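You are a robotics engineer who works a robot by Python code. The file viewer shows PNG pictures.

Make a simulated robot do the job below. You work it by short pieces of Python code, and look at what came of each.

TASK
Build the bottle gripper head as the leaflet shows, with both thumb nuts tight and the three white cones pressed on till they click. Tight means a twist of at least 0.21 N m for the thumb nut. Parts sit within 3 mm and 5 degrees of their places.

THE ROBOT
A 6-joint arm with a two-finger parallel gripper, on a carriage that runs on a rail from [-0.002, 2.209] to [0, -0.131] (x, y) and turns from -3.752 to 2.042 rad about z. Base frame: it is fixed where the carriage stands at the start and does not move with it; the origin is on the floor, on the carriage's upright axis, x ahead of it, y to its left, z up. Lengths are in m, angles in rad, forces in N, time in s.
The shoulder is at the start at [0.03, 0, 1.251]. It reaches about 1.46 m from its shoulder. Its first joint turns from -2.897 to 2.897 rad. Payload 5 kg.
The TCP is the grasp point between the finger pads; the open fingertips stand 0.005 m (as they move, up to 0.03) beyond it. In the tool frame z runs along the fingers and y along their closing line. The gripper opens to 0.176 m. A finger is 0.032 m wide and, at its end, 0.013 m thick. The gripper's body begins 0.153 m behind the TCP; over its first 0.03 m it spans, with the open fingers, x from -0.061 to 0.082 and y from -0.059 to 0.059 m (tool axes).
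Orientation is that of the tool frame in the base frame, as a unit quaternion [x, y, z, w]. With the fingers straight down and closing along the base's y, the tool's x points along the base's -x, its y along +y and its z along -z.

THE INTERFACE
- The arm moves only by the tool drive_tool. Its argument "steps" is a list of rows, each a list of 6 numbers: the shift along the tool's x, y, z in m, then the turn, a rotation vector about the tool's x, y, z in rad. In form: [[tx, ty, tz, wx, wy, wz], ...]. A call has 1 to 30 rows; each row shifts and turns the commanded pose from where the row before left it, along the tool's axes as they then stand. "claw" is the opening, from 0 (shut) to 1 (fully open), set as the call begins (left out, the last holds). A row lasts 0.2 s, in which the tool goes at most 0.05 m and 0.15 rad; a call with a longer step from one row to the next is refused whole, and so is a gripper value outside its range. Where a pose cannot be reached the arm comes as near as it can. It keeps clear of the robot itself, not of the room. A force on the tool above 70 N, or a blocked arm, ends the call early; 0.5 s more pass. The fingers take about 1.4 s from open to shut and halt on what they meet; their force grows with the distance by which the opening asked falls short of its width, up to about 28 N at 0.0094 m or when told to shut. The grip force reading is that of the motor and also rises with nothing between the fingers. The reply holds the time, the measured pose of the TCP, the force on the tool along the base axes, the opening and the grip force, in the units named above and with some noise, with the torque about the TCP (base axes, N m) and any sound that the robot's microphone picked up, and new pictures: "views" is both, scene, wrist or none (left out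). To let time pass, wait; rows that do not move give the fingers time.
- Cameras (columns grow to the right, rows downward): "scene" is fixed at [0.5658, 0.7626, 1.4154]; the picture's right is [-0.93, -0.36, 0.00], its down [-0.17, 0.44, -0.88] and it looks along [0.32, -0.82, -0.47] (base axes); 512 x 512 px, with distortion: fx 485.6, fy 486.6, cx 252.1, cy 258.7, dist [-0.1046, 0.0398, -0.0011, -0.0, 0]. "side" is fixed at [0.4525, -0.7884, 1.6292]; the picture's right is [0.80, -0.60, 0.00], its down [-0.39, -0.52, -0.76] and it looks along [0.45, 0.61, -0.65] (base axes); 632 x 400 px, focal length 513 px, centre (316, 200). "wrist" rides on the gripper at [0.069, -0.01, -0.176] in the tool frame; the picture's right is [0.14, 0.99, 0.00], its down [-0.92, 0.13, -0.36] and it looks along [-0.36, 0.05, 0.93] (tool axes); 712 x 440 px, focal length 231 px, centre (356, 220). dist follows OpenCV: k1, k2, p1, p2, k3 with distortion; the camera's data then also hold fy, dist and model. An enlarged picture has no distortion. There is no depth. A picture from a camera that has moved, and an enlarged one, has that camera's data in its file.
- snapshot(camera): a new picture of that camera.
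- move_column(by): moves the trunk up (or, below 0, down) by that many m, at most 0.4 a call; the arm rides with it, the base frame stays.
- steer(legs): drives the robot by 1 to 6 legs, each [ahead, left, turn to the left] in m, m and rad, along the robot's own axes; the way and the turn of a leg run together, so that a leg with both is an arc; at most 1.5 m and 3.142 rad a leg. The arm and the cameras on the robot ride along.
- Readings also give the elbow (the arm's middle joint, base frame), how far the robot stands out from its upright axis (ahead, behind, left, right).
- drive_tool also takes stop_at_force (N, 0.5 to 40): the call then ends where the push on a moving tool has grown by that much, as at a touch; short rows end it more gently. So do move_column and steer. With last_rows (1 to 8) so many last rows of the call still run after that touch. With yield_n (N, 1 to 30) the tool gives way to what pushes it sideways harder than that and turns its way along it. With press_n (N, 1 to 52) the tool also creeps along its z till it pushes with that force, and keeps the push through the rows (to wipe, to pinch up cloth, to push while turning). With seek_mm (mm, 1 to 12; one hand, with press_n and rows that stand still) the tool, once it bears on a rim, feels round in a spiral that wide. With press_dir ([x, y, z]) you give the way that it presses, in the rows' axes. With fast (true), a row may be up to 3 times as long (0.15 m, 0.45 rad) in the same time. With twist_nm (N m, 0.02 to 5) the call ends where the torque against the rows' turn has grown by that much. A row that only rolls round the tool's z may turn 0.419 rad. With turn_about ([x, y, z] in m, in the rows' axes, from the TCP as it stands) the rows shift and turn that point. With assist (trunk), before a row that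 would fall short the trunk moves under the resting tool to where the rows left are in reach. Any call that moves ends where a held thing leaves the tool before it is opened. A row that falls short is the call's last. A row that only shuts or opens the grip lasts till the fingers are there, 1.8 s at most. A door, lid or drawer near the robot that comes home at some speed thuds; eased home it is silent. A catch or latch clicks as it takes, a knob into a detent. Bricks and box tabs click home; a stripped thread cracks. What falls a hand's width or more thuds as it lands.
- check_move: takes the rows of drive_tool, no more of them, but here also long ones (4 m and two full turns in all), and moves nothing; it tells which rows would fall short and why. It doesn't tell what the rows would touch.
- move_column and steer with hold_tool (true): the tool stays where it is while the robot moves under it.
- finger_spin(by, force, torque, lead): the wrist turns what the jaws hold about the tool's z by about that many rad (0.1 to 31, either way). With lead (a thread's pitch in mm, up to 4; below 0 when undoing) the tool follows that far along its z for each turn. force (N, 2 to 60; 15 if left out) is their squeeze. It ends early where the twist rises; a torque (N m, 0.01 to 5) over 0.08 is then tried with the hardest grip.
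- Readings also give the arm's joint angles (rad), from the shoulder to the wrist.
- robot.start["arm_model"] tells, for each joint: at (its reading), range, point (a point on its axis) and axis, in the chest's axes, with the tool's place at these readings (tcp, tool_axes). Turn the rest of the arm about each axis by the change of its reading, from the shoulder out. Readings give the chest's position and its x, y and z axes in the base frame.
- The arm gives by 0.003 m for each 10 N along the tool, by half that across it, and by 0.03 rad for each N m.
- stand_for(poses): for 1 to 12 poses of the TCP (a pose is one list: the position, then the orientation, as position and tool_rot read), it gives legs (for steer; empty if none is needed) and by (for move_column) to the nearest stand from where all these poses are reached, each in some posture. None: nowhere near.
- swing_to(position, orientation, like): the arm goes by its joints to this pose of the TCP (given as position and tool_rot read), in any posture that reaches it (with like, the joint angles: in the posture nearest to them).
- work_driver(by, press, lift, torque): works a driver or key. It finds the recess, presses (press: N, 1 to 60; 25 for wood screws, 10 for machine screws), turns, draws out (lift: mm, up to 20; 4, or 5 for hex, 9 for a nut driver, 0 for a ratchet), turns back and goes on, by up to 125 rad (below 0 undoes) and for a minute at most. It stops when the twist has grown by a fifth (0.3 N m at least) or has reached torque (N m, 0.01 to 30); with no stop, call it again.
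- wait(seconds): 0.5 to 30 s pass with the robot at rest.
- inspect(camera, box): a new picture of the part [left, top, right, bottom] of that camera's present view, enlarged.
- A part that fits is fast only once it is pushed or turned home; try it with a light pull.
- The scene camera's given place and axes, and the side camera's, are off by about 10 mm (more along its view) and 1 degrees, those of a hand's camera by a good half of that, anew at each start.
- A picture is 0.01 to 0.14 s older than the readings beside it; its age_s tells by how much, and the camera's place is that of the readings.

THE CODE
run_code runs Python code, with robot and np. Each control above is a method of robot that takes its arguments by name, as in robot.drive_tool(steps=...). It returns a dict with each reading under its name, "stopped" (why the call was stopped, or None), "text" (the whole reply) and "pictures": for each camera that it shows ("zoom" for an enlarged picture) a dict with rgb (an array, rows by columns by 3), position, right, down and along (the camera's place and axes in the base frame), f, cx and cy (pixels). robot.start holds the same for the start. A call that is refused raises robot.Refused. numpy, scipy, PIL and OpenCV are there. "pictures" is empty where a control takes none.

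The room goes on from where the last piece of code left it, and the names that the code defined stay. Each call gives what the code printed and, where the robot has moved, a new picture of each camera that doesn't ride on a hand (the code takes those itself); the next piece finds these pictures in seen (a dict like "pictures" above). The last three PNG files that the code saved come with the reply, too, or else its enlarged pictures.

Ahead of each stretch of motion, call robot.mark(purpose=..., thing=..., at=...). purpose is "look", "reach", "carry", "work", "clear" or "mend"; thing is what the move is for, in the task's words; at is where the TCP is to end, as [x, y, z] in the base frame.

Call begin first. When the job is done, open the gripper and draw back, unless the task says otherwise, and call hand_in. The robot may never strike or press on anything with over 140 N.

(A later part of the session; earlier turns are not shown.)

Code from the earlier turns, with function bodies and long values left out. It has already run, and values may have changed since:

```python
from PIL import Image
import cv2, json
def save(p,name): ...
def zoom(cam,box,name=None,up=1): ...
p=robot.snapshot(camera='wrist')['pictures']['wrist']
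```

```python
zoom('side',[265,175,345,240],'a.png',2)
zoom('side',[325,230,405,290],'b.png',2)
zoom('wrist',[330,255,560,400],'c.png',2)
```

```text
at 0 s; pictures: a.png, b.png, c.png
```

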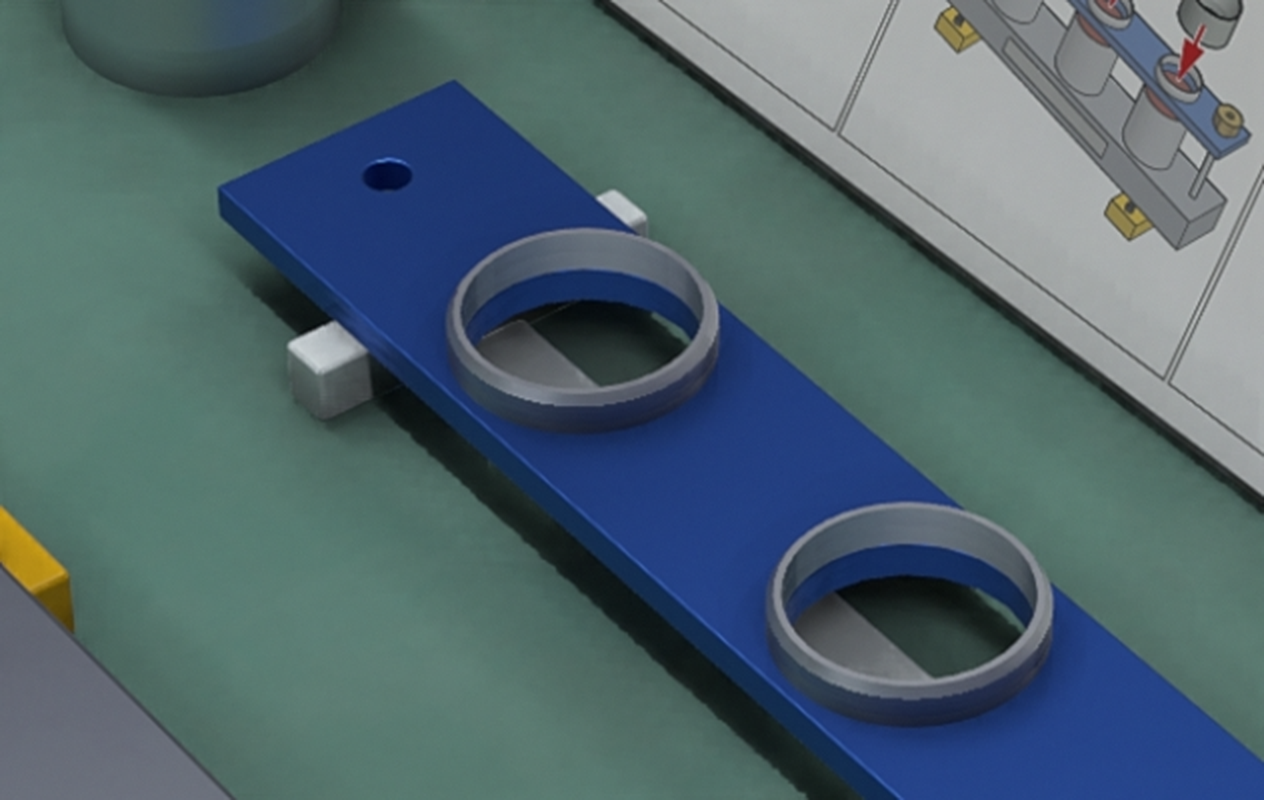

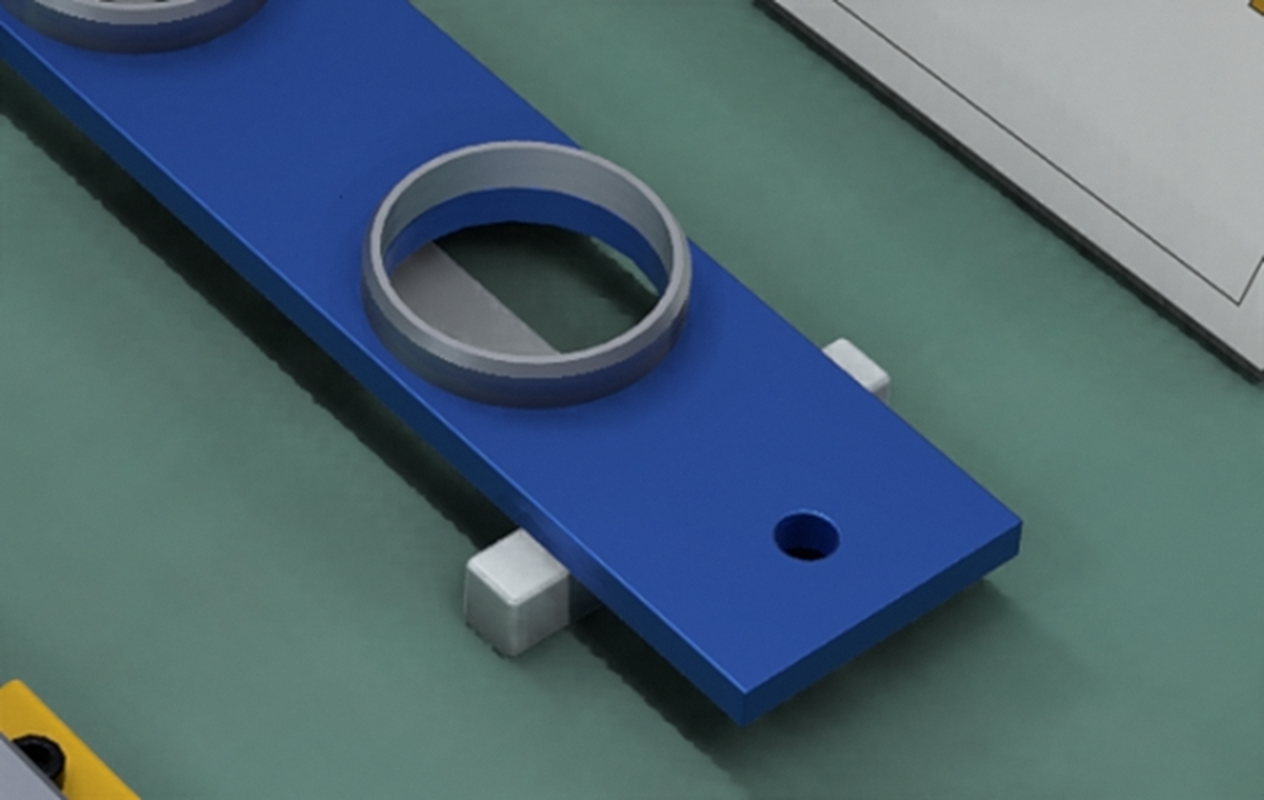

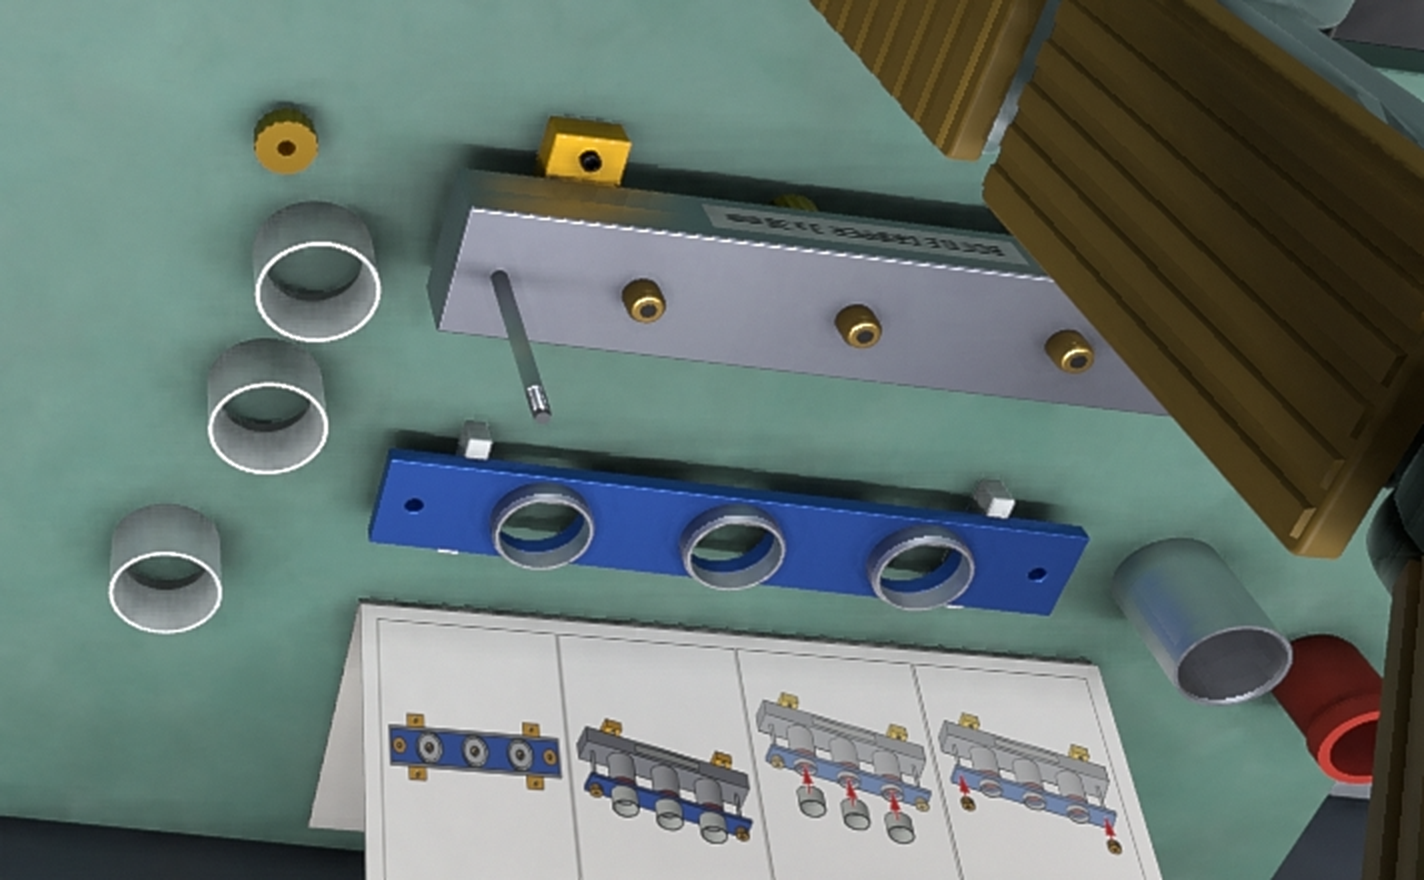

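```python
from scipy.spatial.transform import Rotation as Rot
from scipy.optimize import least_squares
np.set_printoptions(precision=4,suppress=True,linewidth=160)
Z={}
def zs(key,cam,box,name=None,up=2):
    r=robot.inspect(camera=cam,box=box); p=dict(r['pictures']['zoom']); p['cam']=cam; p['up']=up
    p['tcp']=np.array(r['position']) if 'position' in r else None; p['rot']=r.get('tool_rot')
    Z[key]=p
    if name:
        im=Image.fromarray(p['rgb']); im=im.resize((int(im.width*up),int(im.height*up)),Image.LANCZOS); im.save(name)
    return p
p=zs('sd1','side',[190,170,400,335],'a.png')
p=zs('sc1','scene',[155,215,335,395],'b.png')
p=zs('w1','wrist',[330,255,560,400],'c.png')
for k in Z: print(k,{a:b for a,b in Z[k].items() if a!='rgb'},Z[k]['rgb'].shape)
print(robot.inspect(camera='wrist',box=[330,255,560,400]).keys())
```

```text
sd1 {'position': array([ 0.4525, -0.7884,  1.6292]), 'right': array([ 0.8028, -0.5963,  0.    ]), 'down': array([-0.3856, -0.5191, -0.7628]), 'along': array([ 0.4549,  0.6124, -0.6466]), 'f': 1244.4, 'cx': 366.9, 'cy': 72.7, 'age_s': 0.084, 'cam': 'side', 'up': 2, 'tcp': None, 'rot': None} (400, 632, 3)
sc1 {'position': array([0.5658, 0.7626, 1.4154]), 'right': array([-0.9331, -0.3597,  0.    ]), 'down': array([-0.1688,  0.4378, -0.8831]), 'along': array([ 0.3176, -0.824 , -0.4692]), 'f': 1364.6, 'cx': 276.3, 'cy': 123.7, 'age_s': 0.056, 'cam': 'scene', 'up': 2, 'tcp': None, 'rot': None} (512, 512, 3)
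w1 {'position': array([ 0.3946, -0.4995,  1.3917]), 'right': array([-0.1381,  0.9904,  0.0009]), 'down': array([0.9231, 0.1283, 0.3626]), 'along': array([ 0.359 ,  0.0509, -0.9319]), 'f': 700.6, 'cx': 85.9, 'cy': -106.2, 'age_s': 0.024, 'cam': 'wrist', 'up': 2, 'tcp': None, 'rot': None} (440, 712, 3)
dict_keys(['stopped', 'text', '3.03 times; it has an f, cx and cy of its own', 'pictures'])
at 0 s; pictures: a.png, b.png, c.png
```

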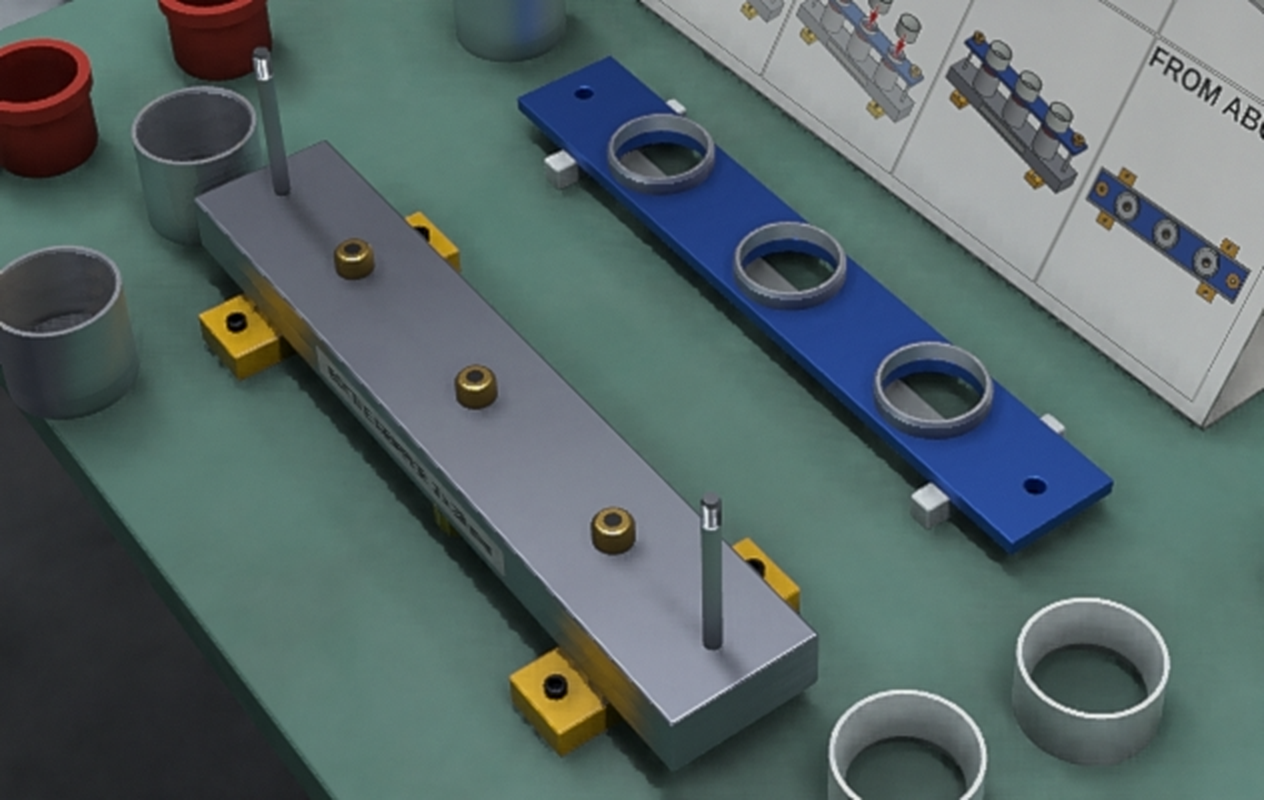

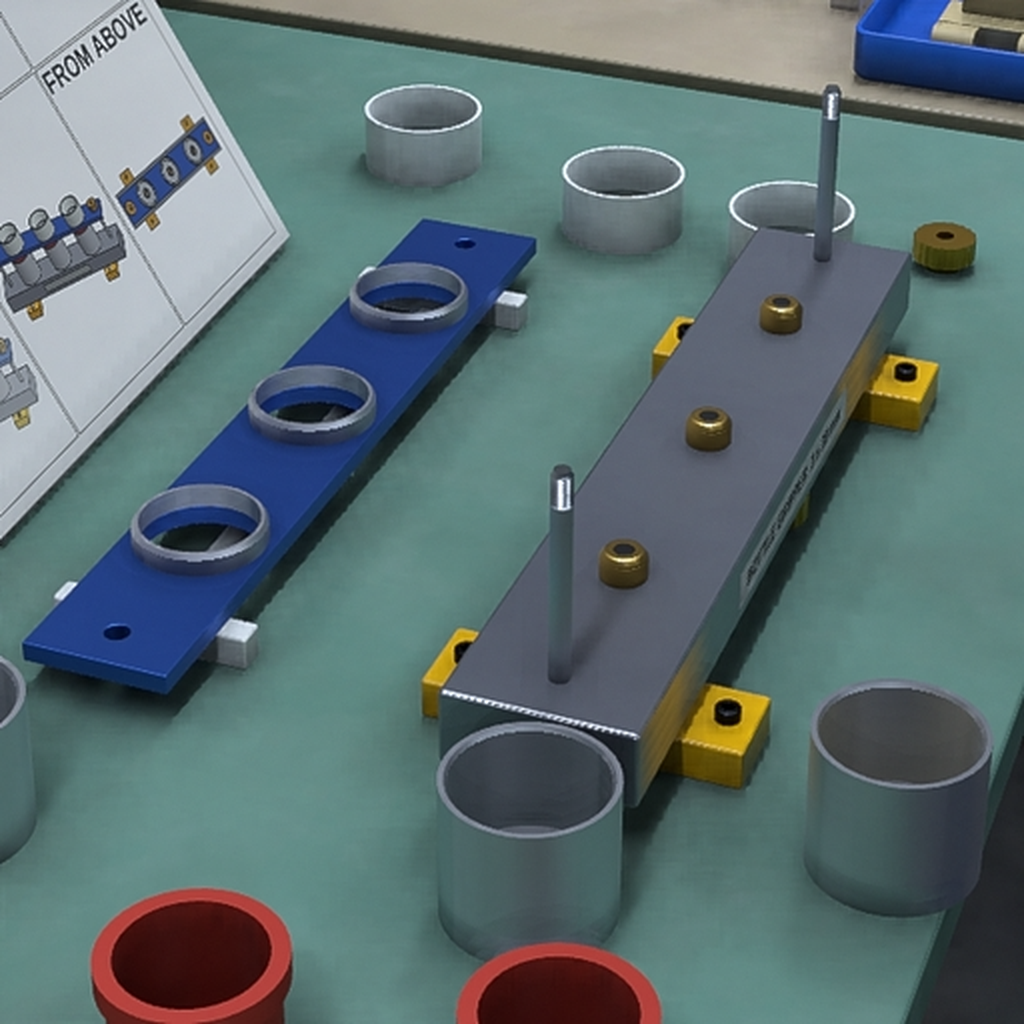

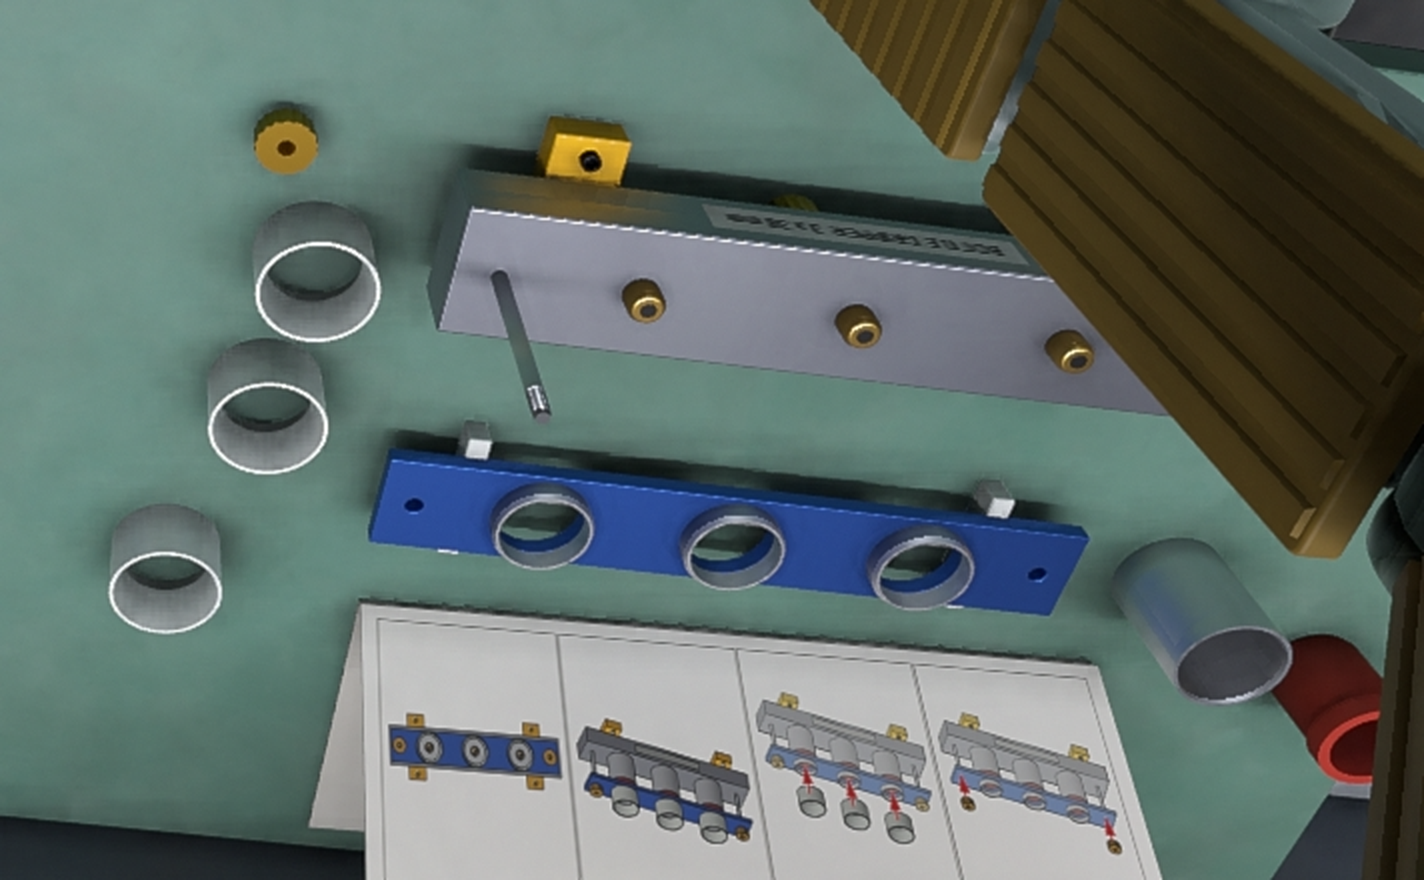

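```python
OBS={}
OBS['sd1']=dict(N1=(612,520),N2=(475,376),N3=(353,249),SA=(711,499),SB=(261,52),HA=(1035,485),HB=(584,92),bAn=(672,723),bAf=(817,636),bBn=(196,200),bBf=(325,141),pAn=(1011,544),pAf=(1112,484),pBn=(518,99),pBf=(611,57),C1=(933,382),C2=(790,259),C3=(661,147),K2=(1092,658),sA=(555,683),sB=(236,319))
OBS['sc1']=dict(N1=(781,303),N2=(709,416),N3=(624,550),SA=(832,89),SB=(562,470),HA=(465,243),HB=(117,632),bAn=(910,252),bAf=(757,229),bBn=(638,737),bBf=(443,692),pAn=(537,238),pAf=(423,219),pBn=(167,678),pBf=(23,643),C1=(408,291),C2=(312,397),C3=(200,522),K2=(623,170),K3=(423,107),K1=(792,210),T1=(945,235),sA=(906,368),sB=(728,708))
OBS['w1']=dict(N1=(648,310),N2=(864,336),N3=(1078,361),SA=(542,416),HA=(413,505),HB=(1038,574),bAn=(472,209),bAf=(439,329),pAn=(391,459),pAf=(369,541),pBn=(1089,538),pBf=(1050,615),C1=(543,531),C2=(734,552),C3=(922,573),K1=(318,291),K2=(268,427),K3=(165,592),T1=(286,148),sA=(591,163))
CAL={c:np.zeros(6) for c in ('scene','side','wrist')}
def campose(p,cal=None):
    cal=CAL if cal is None else cal
    c=cal[p['cam']]
    R=np.array([p['right'],p['down'],p['along']]).T
    U,_,Vt=np.linalg.svd(R); R=U@Vt
    return np.array(p['position'])+R@c[:3], R@Rot.from_rotvec(c[3:]).as_matrix()
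def proj(p,X,cal=None):
    o,R=campose(p,cal); q=(np.atleast_2d(X)-o)@R
    return np.c_[p['f']*q[:,0]/q[:,2]+p['cx'],p['f']*q[:,1]/q[:,2]+p['cy']]*p['up']
def ray(p,uv,cal=None):
    o,R=campose(p,cal); d=R@np.array([(uv[0]/p['up']-p['cx'])/p['f'],(uv[1]/p['up']-p['cy'])/p['f'],1]); return o,d/np.linalg.norm(d)
def onz(p,uv,z):
    o,d=ray(p,uv); return o+d*(z-o[2])/d[2]
def tri(lst):
    A=np.zeros((3,3));b=np.zeros(3)
    for p,uv in lst:
        o,d=ray(p,uv); M=np.eye(3)-np.outer(d,d); A+=M;b+=M@o
    return np.linalg.solve(A,b)
names=sorted({n for k in OBS for n in OBS[k]})
P={n:tri([(Z[k],OBS[k][n]) for k in OBS if n in OBS[k]]) for n in names}
cams=['scene','side','wrist']
def res(x):
    cal={c:x[6*i:6*i+6] for i,c in enumerate(cams)}; Q={n:x[18+3*i:21+3*i] for i,n in enumerate(names)}
    r=[]
    for k in OBS:
        ns=list(OBS[k]); r.append(((proj(Z[k],np.array([Q[n] for n in ns]),cal)-np.array([OBS[k][n] for n in ns]))/1.2).ravel())
    for c,s in zip(cams,(1,1,.55)):
        r.append(cal[c]/(s*np.array([.006,.006,.012,.01,.01,.01])))
    for g in (['N1','N2','N3'],['SA','SB'],['HA','HB','pAn','pAf','pBn','pBf'],['bAn','bAf','bBn','bBf'],['K1','K2','K3'],['C1','C2','C3']):
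        z=np.array([Q[n][2] for n in g]); r.append((z-z.mean())/.0003)
    return np.concatenate(r)
x0=np.concatenate([np.zeros(18)]+[P[n] for n in names])
s=least_squares(res,x0,x_scale=.01)
CAL={c:s.x[6*i:6*i+6] for i,c in enumerate(cams)}; P={n:s.x[18+3*i:21+3*i] for i,n in enumerate(names)}
print(CAL,np.sqrt(np.mean(s.fun**2)))
for n in names: print(n,P[n])
```

```text
{'scene': array([ 0.004 ,  0.0006, -0.0056,  0.0195,  0.017 , -0.0034]), 'side': array([-0.0002, -0.0044, -0.0047,  0.0062,  0.0066,  0.0097]), 'wrist': array([-0.0006,  0.0004,  0.0061, -0.0026, -0.0047, -0.0046])} 0.5188257854890582
C1 [ 0.9888 -0.2238  0.8496]
C2 [ 0.9887 -0.1221  0.8496]
C3 [ 0.9887 -0.02    0.8496]
HA [ 0.9888 -0.2912  0.8417]
HB [0.9887 0.0472 0.8418]
K1 [ 0.8518 -0.3672  0.8497]
K2 [ 0.9397 -0.377   0.8498]
K3 [ 1.0603 -0.4121  0.8498]
N1 [ 0.8173 -0.2234  0.8773]
N2 [ 0.8174 -0.1217  0.8775]
N3 [ 0.8173 -0.0196  0.8774]
SA [ 0.8175 -0.2905  0.9487]
SB [0.8175 0.0469 0.9489]
T1 [ 0.783  -0.3938  0.8362]
bAf [ 0.8527 -0.3113  0.8651]
bAn [ 0.7825 -0.3112  0.8656]
bBf [0.8519 0.0677 0.8654]
bBn [0.7822 0.0673 0.8653]
pAf [ 1.0169 -0.3093  0.8414]
pAn [ 0.9592 -0.3089  0.8416]
pBf [1.0173 0.0647 0.8415]
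pBn [0.9594 0.0645 0.8415]
sA [ 0.7678 -0.2524  0.8407]
sB [0.7679 0.0089 0.8406]
at 0 s; pictures: none, as the robot has not moved
```

```python
def vert(p,uv,xy):
    o,d=ray(p,uv); t=((np.array(xy[:2])-o[:2])@d[:2])/(d[:2]@d[:2]); return o+t*d
print('beam bottom An', vert(Z['sd1'],(672,771),P['bAn']), vert(Z['sd1'],(817,683),P['bAf']), vert(Z['sc1'],(636,808),P['bBn']))
f=tri([(Z['sd1'],(560,725)),(Z['sc1'],(937,364))]); print('foot top corner',f, vert(Z['sd1'],(561,756),f))
f=tri([(Z['sd1'],(198,316)),(Z['sc1'],(745,752))]); print('foot top corner',f, vert(Z['sc1'],(742,788),f))
print('plate bottom',vert(Z['sd1'],(1011,555),P['pAn']),vert(Z['sc1'],(167,694),P['pBn']))
zs('sdn','side',[240,250,345,317],'a.png'); zs('scn','scene',[260,270,345,355],'b.png'); zs('wn','wrist',[400,265,518,338],'c.png')
```

```text
beam bottom An [ 0.7822 -0.311   0.8357] [ 0.8532 -0.3117  0.8349] [0.7822 0.0673 0.8359]
foot top corner [ 0.7584 -0.268   0.837 ] [ 0.7587 -0.2681  0.8182]
foot top corner [0.7565 0.0255 0.8365] [0.757  0.0256 0.821 ]
plate bottom [ 0.9593 -0.3091  0.8348] [0.9597 0.0646 0.8341]
at 0 s; pictures: a.png, b.png, c.png
```

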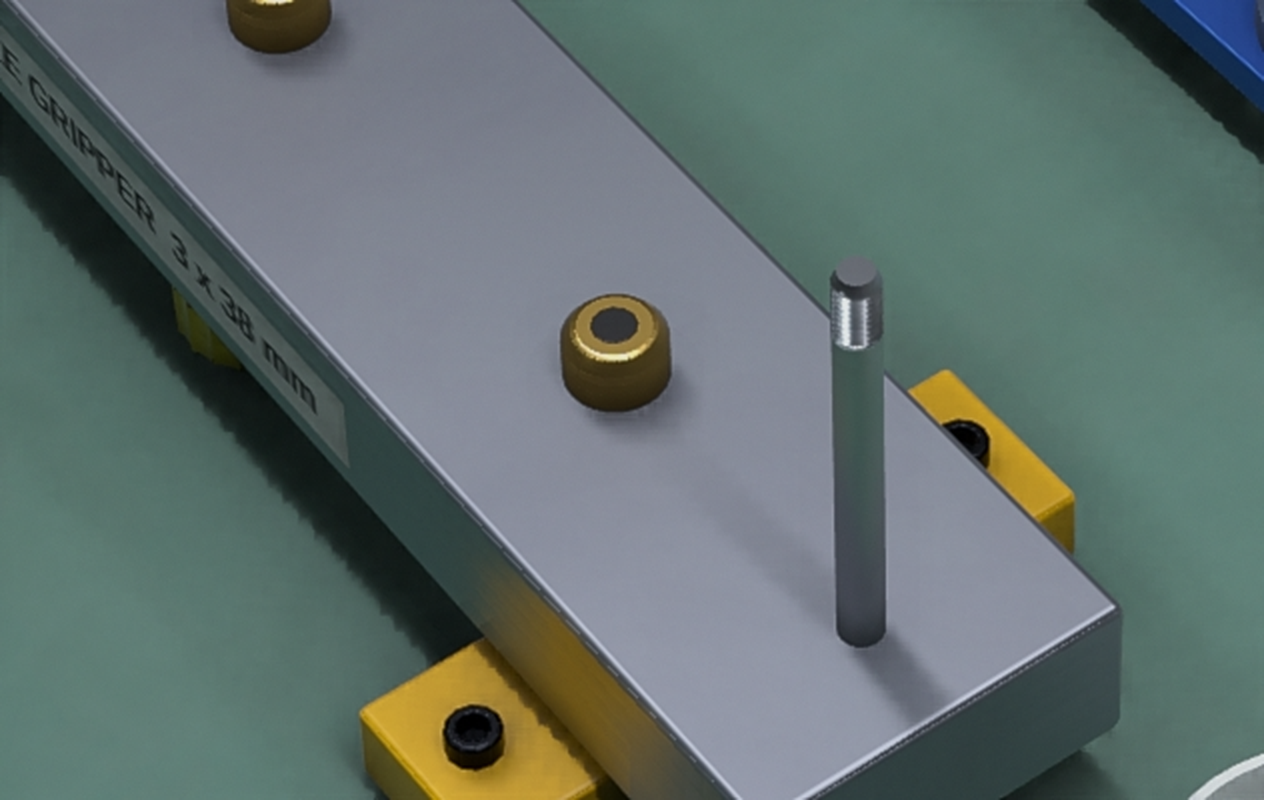

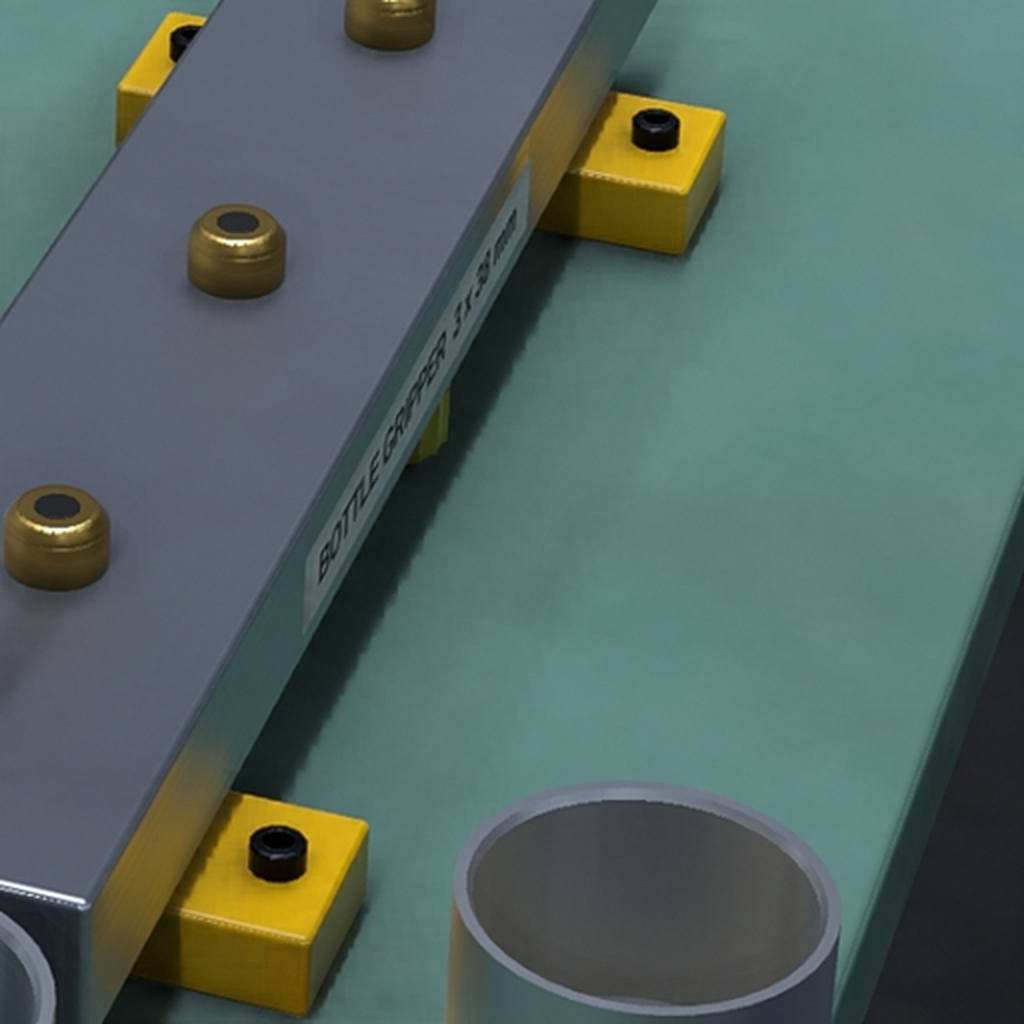

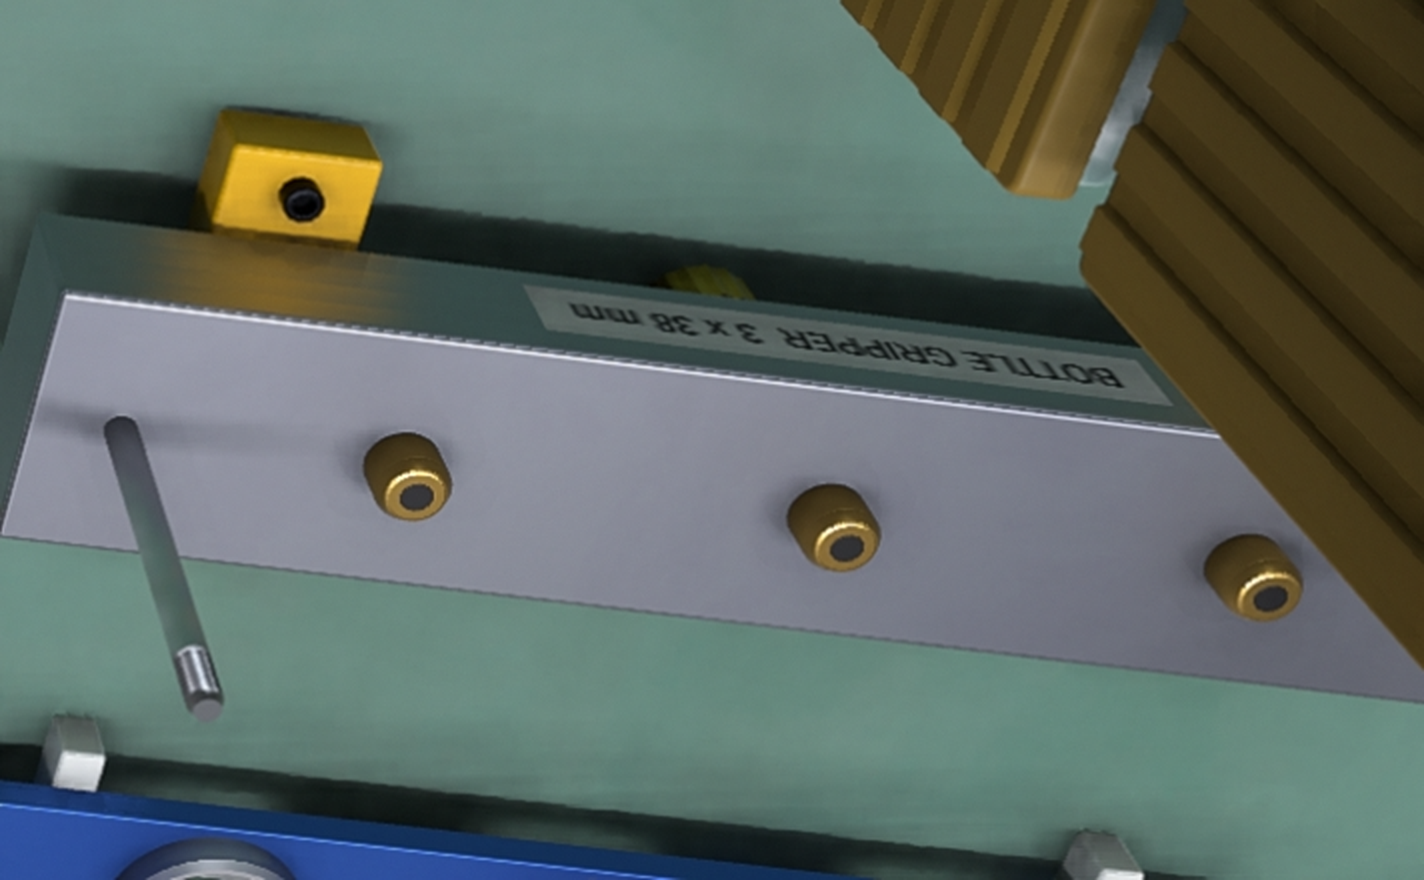

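```python
zs('sdt','side',[300,340,363,380],'a.png'); zs('sct','scene',[300,238,340,278],'b.png'); zs('wt','wrist',[350,262,420,305],'c.png')
print(Z['sdt']['f'],Z['sct']['f'],Z['wt']['f'])
```

```text
5133.1 6171.0 2348.4
at 0 s; pictures: a.png, b.png, c.png
```

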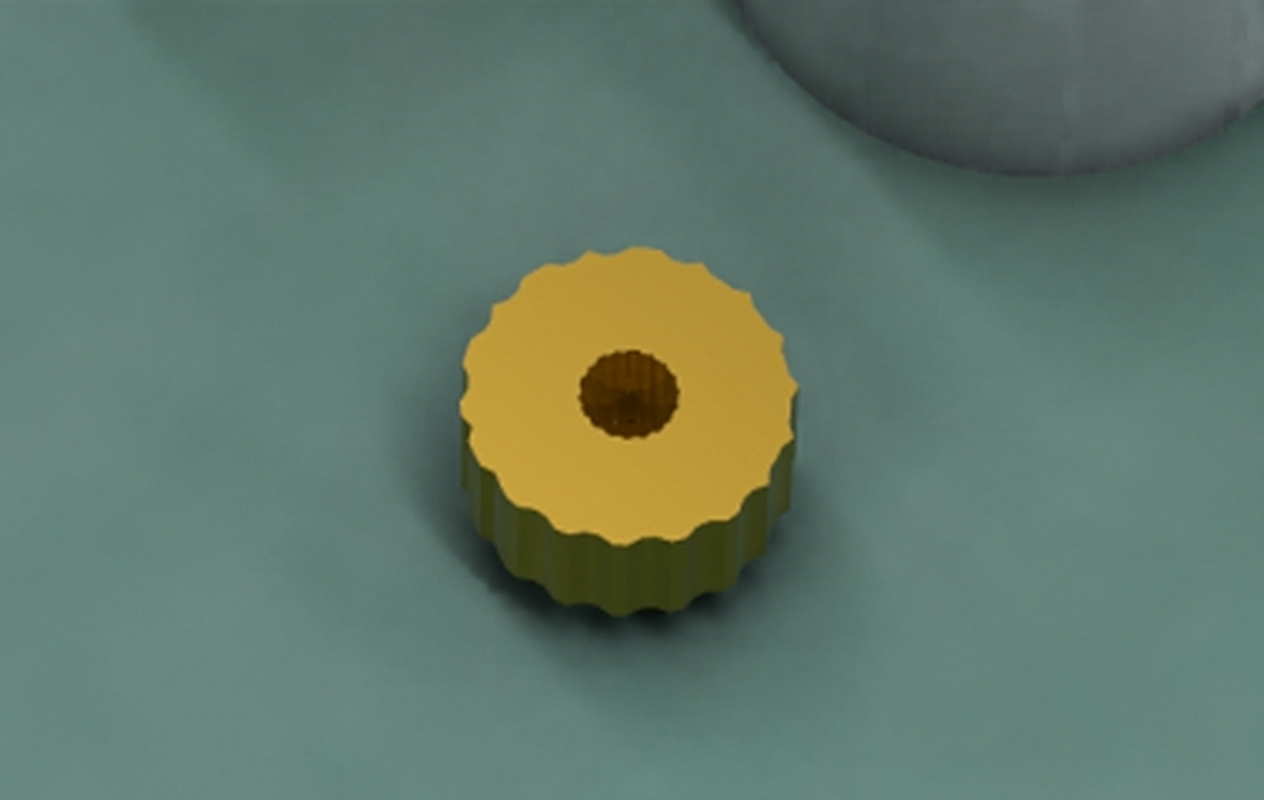

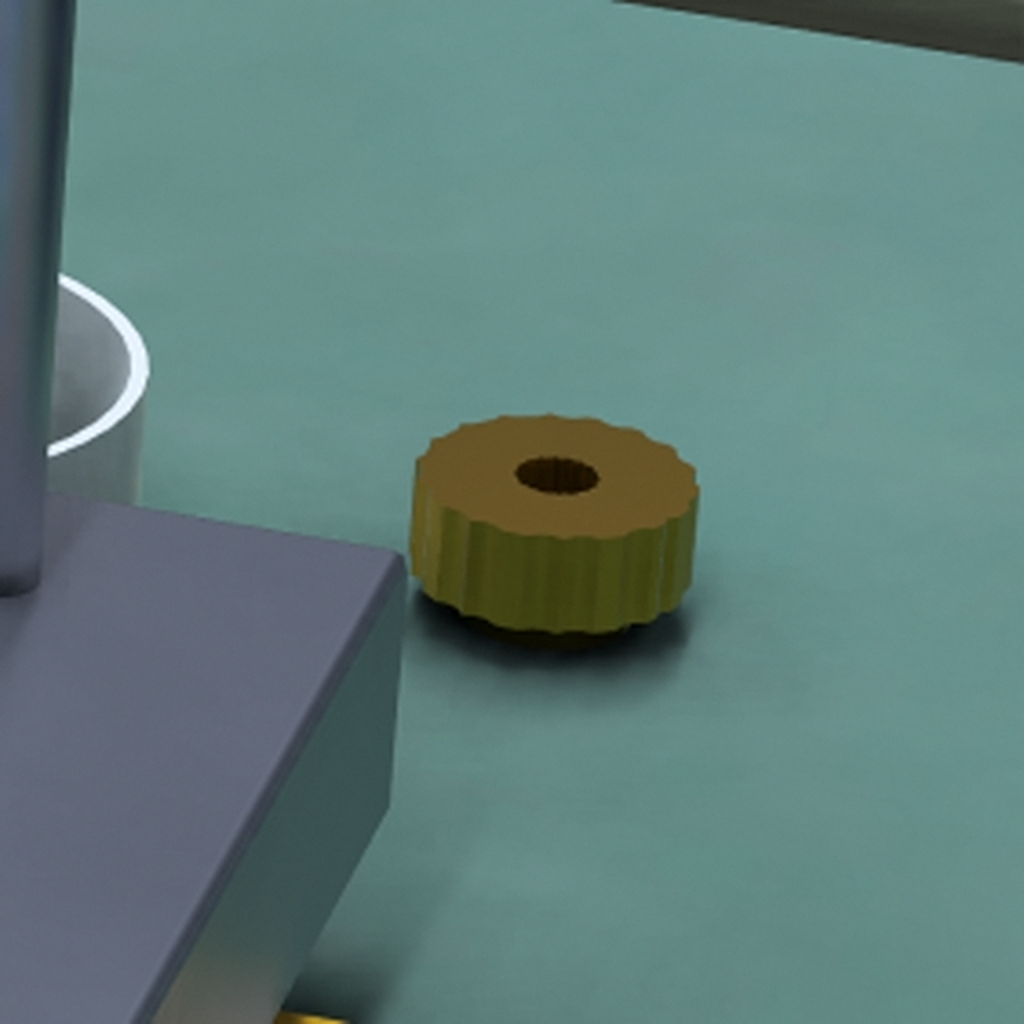

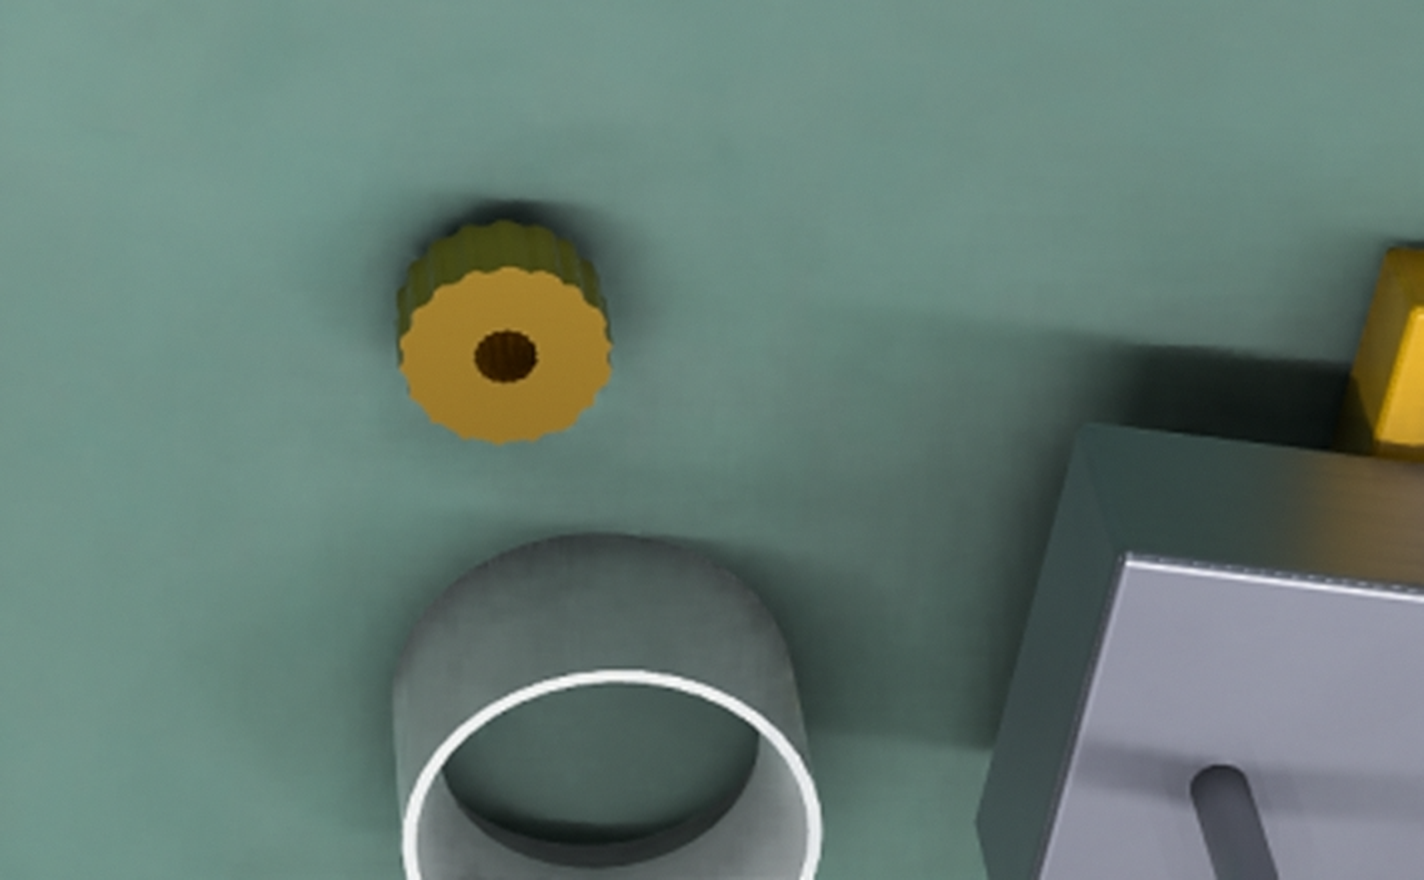

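```python
def circ(c,r,n=72):
    a=np.linspace(0,2*np.pi,n,endpoint=False); return np.c_[c[0]+r*np.cos(a),c[1]+r*np.sin(a),np.full(n,c[2])]
def overlay(p,polys,name,pts=[],gain=1):
    im=cv2.resize(np.clip(p['rgb']*float(gain),0,255).astype(np.uint8),None,fx=p['up'],fy=p['up'],interpolation=cv2.INTER_CUBIC)
    for i,X in enumerate(polys):
        uv=proj(p,X); cv2.polylines(im,[np.round(uv*16).astype(np.int32)],True,[(255,0,255),(0,255,255),(255,255,0)][i%3],1,cv2.LINE_AA,4)
    for X in pts:
        uv=proj(p,X)[0]; cv2.drawMarker(im,tuple(int(round(v)) for v in uv),(255,0,255),cv2.MARKER_CROSS,14,1)
    Image.fromarray(im).save(name)
T1=tri([(Z['sdt'],(629,394)),(Z['sct'],(557,475)),(Z['wt'],(506,356))]); print(T1)
print('r',np.linalg.norm(onz(Z['sdt'],(798,388),T1[2])-onz(Z['sdt'],(460,403),T1[2]))/2, 'hole',np.linalg.norm(onz(Z['sdt'],(680,394),T1[2])-onz(Z['sdt'],(579,394),T1[2])))
e=onz(Z['sct'],(557,538),T1[2]); print(vert(Z['sct'],(555,633),e))
zs('scn2','scene',[280,285,325,330]); zs('sdn2','side',[240,260,290,292]); zs('wn2','wrist',[430,275,490,312])
zb=T1[2]-0.012
pts=[onz(Z['scn'],uv,zb) for uv in [(447,440),(437,453),(420,460)]]+[onz(Z['sdn'],uv,zb) for uv in [(178,330),(190,349),(210,360),(238,367)]]+[onz(Z['wn'],uv,zb) for uv in [(668,275),(700,264),(730,272)]]
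print(np.array(pts))
s=least_squares(lambda c:[np.hypot(*(q[:2]-c))-.015 for q in pts],[.8,-.13]); T2=np.r_[s.x,T1[2]]; print(T2,s.fun)
for k,n in (('scn2','a.png'),('sdn2','b.png'),('wn2','c.png')): overlay(Z[k],[circ(T2,.015),circ(T2-[0,0,.012],.015)],n,gain=2)
```

```text
[ 0.783  -0.3937  0.836 ]
r 0.014978598740664931 hole 0.008932109296252743
[ 0.7788 -0.3793  0.8249]
[[ 0.7814 -0.1466  0.824 ]
 [ 0.782  -0.1415  0.824 ]
 [ 0.7843 -0.138   0.824 ]
 [ 0.782  -0.1385  0.824 ]
 [ 0.7813 -0.1434  0.824 ]
 [ 0.7827 -0.1477  0.824 ]
 [ 0.7857 -0.152   0.824 ]
 [ 0.7866 -0.1516  0.824 ]
 [ 0.7823 -0.1449  0.824 ]
 [ 0.7836 -0.1369  0.824 ]]
[ 0.7971 -0.1425  0.836 ] [ 0.0011  0.0001 -0.0015  0.0006  0.0008  0.0003 -0.0002 -0.0011 -0.0001 -0.0004]
at 0 s; pictures: a.png, b.png, c.png
```

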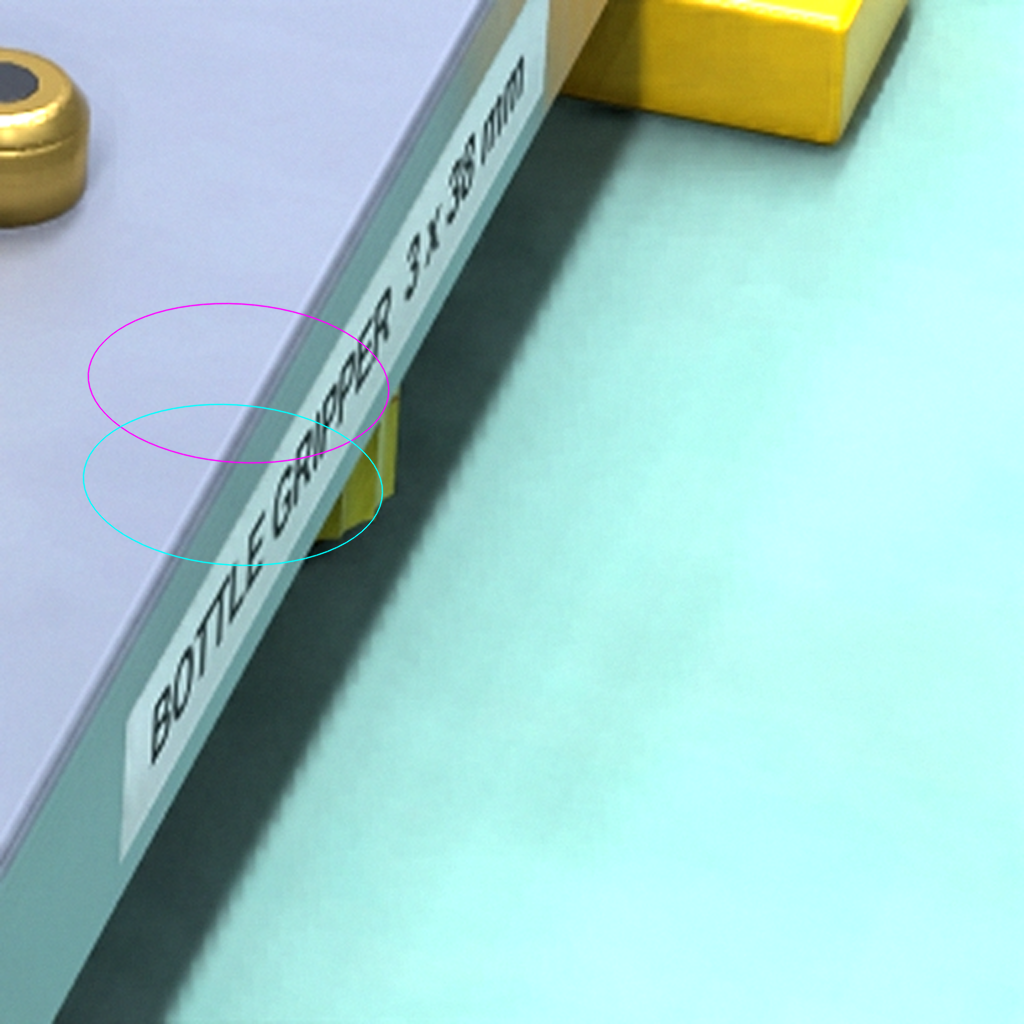

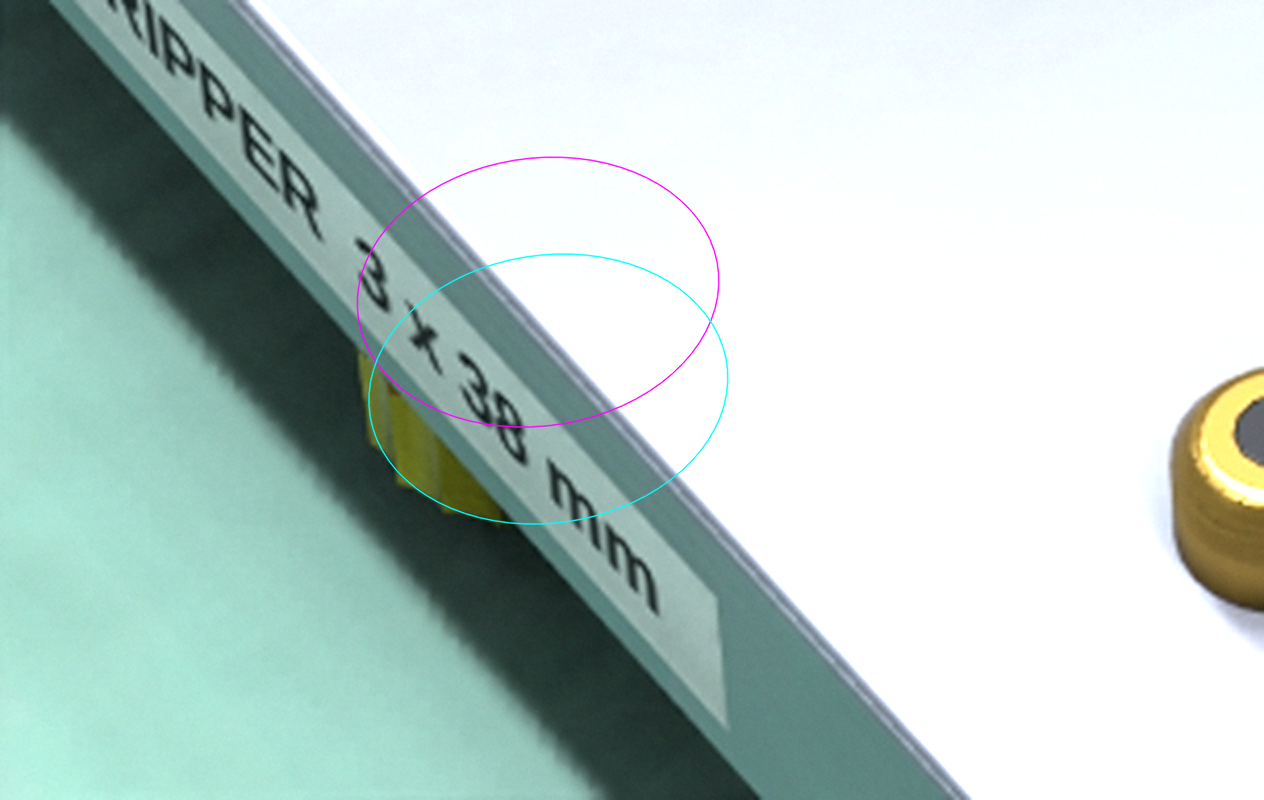

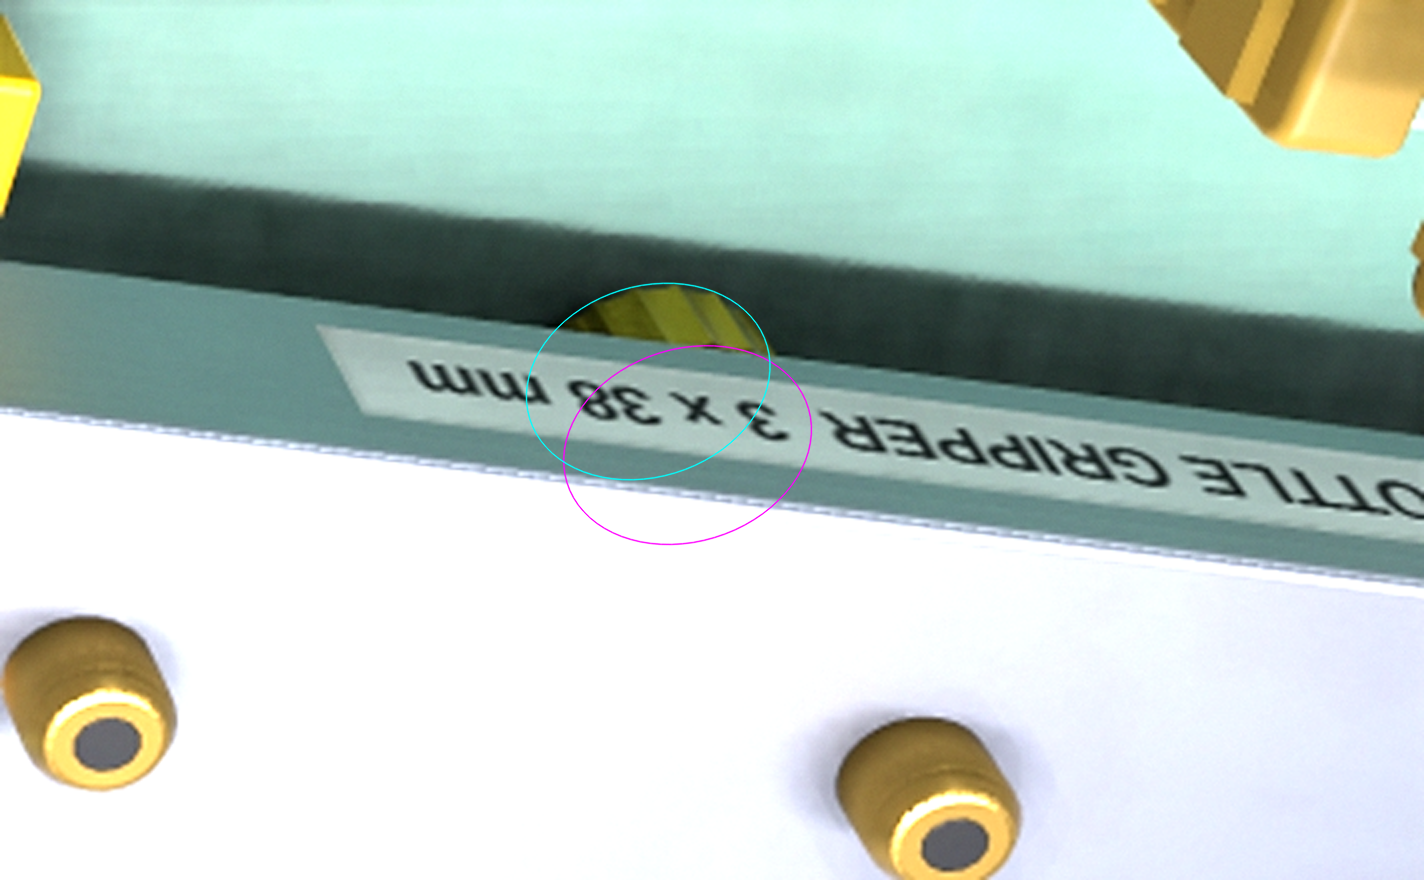

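```python
zs('sdc','side',[150,125,310,265],'a.png'); zs('scc','scene',[210,300,345,435],'b.png'); zs('scd','scene',[55,300,215,440],'c.png')
```

```text
at 0 s; pictures: a.png, b.png, c.png
```

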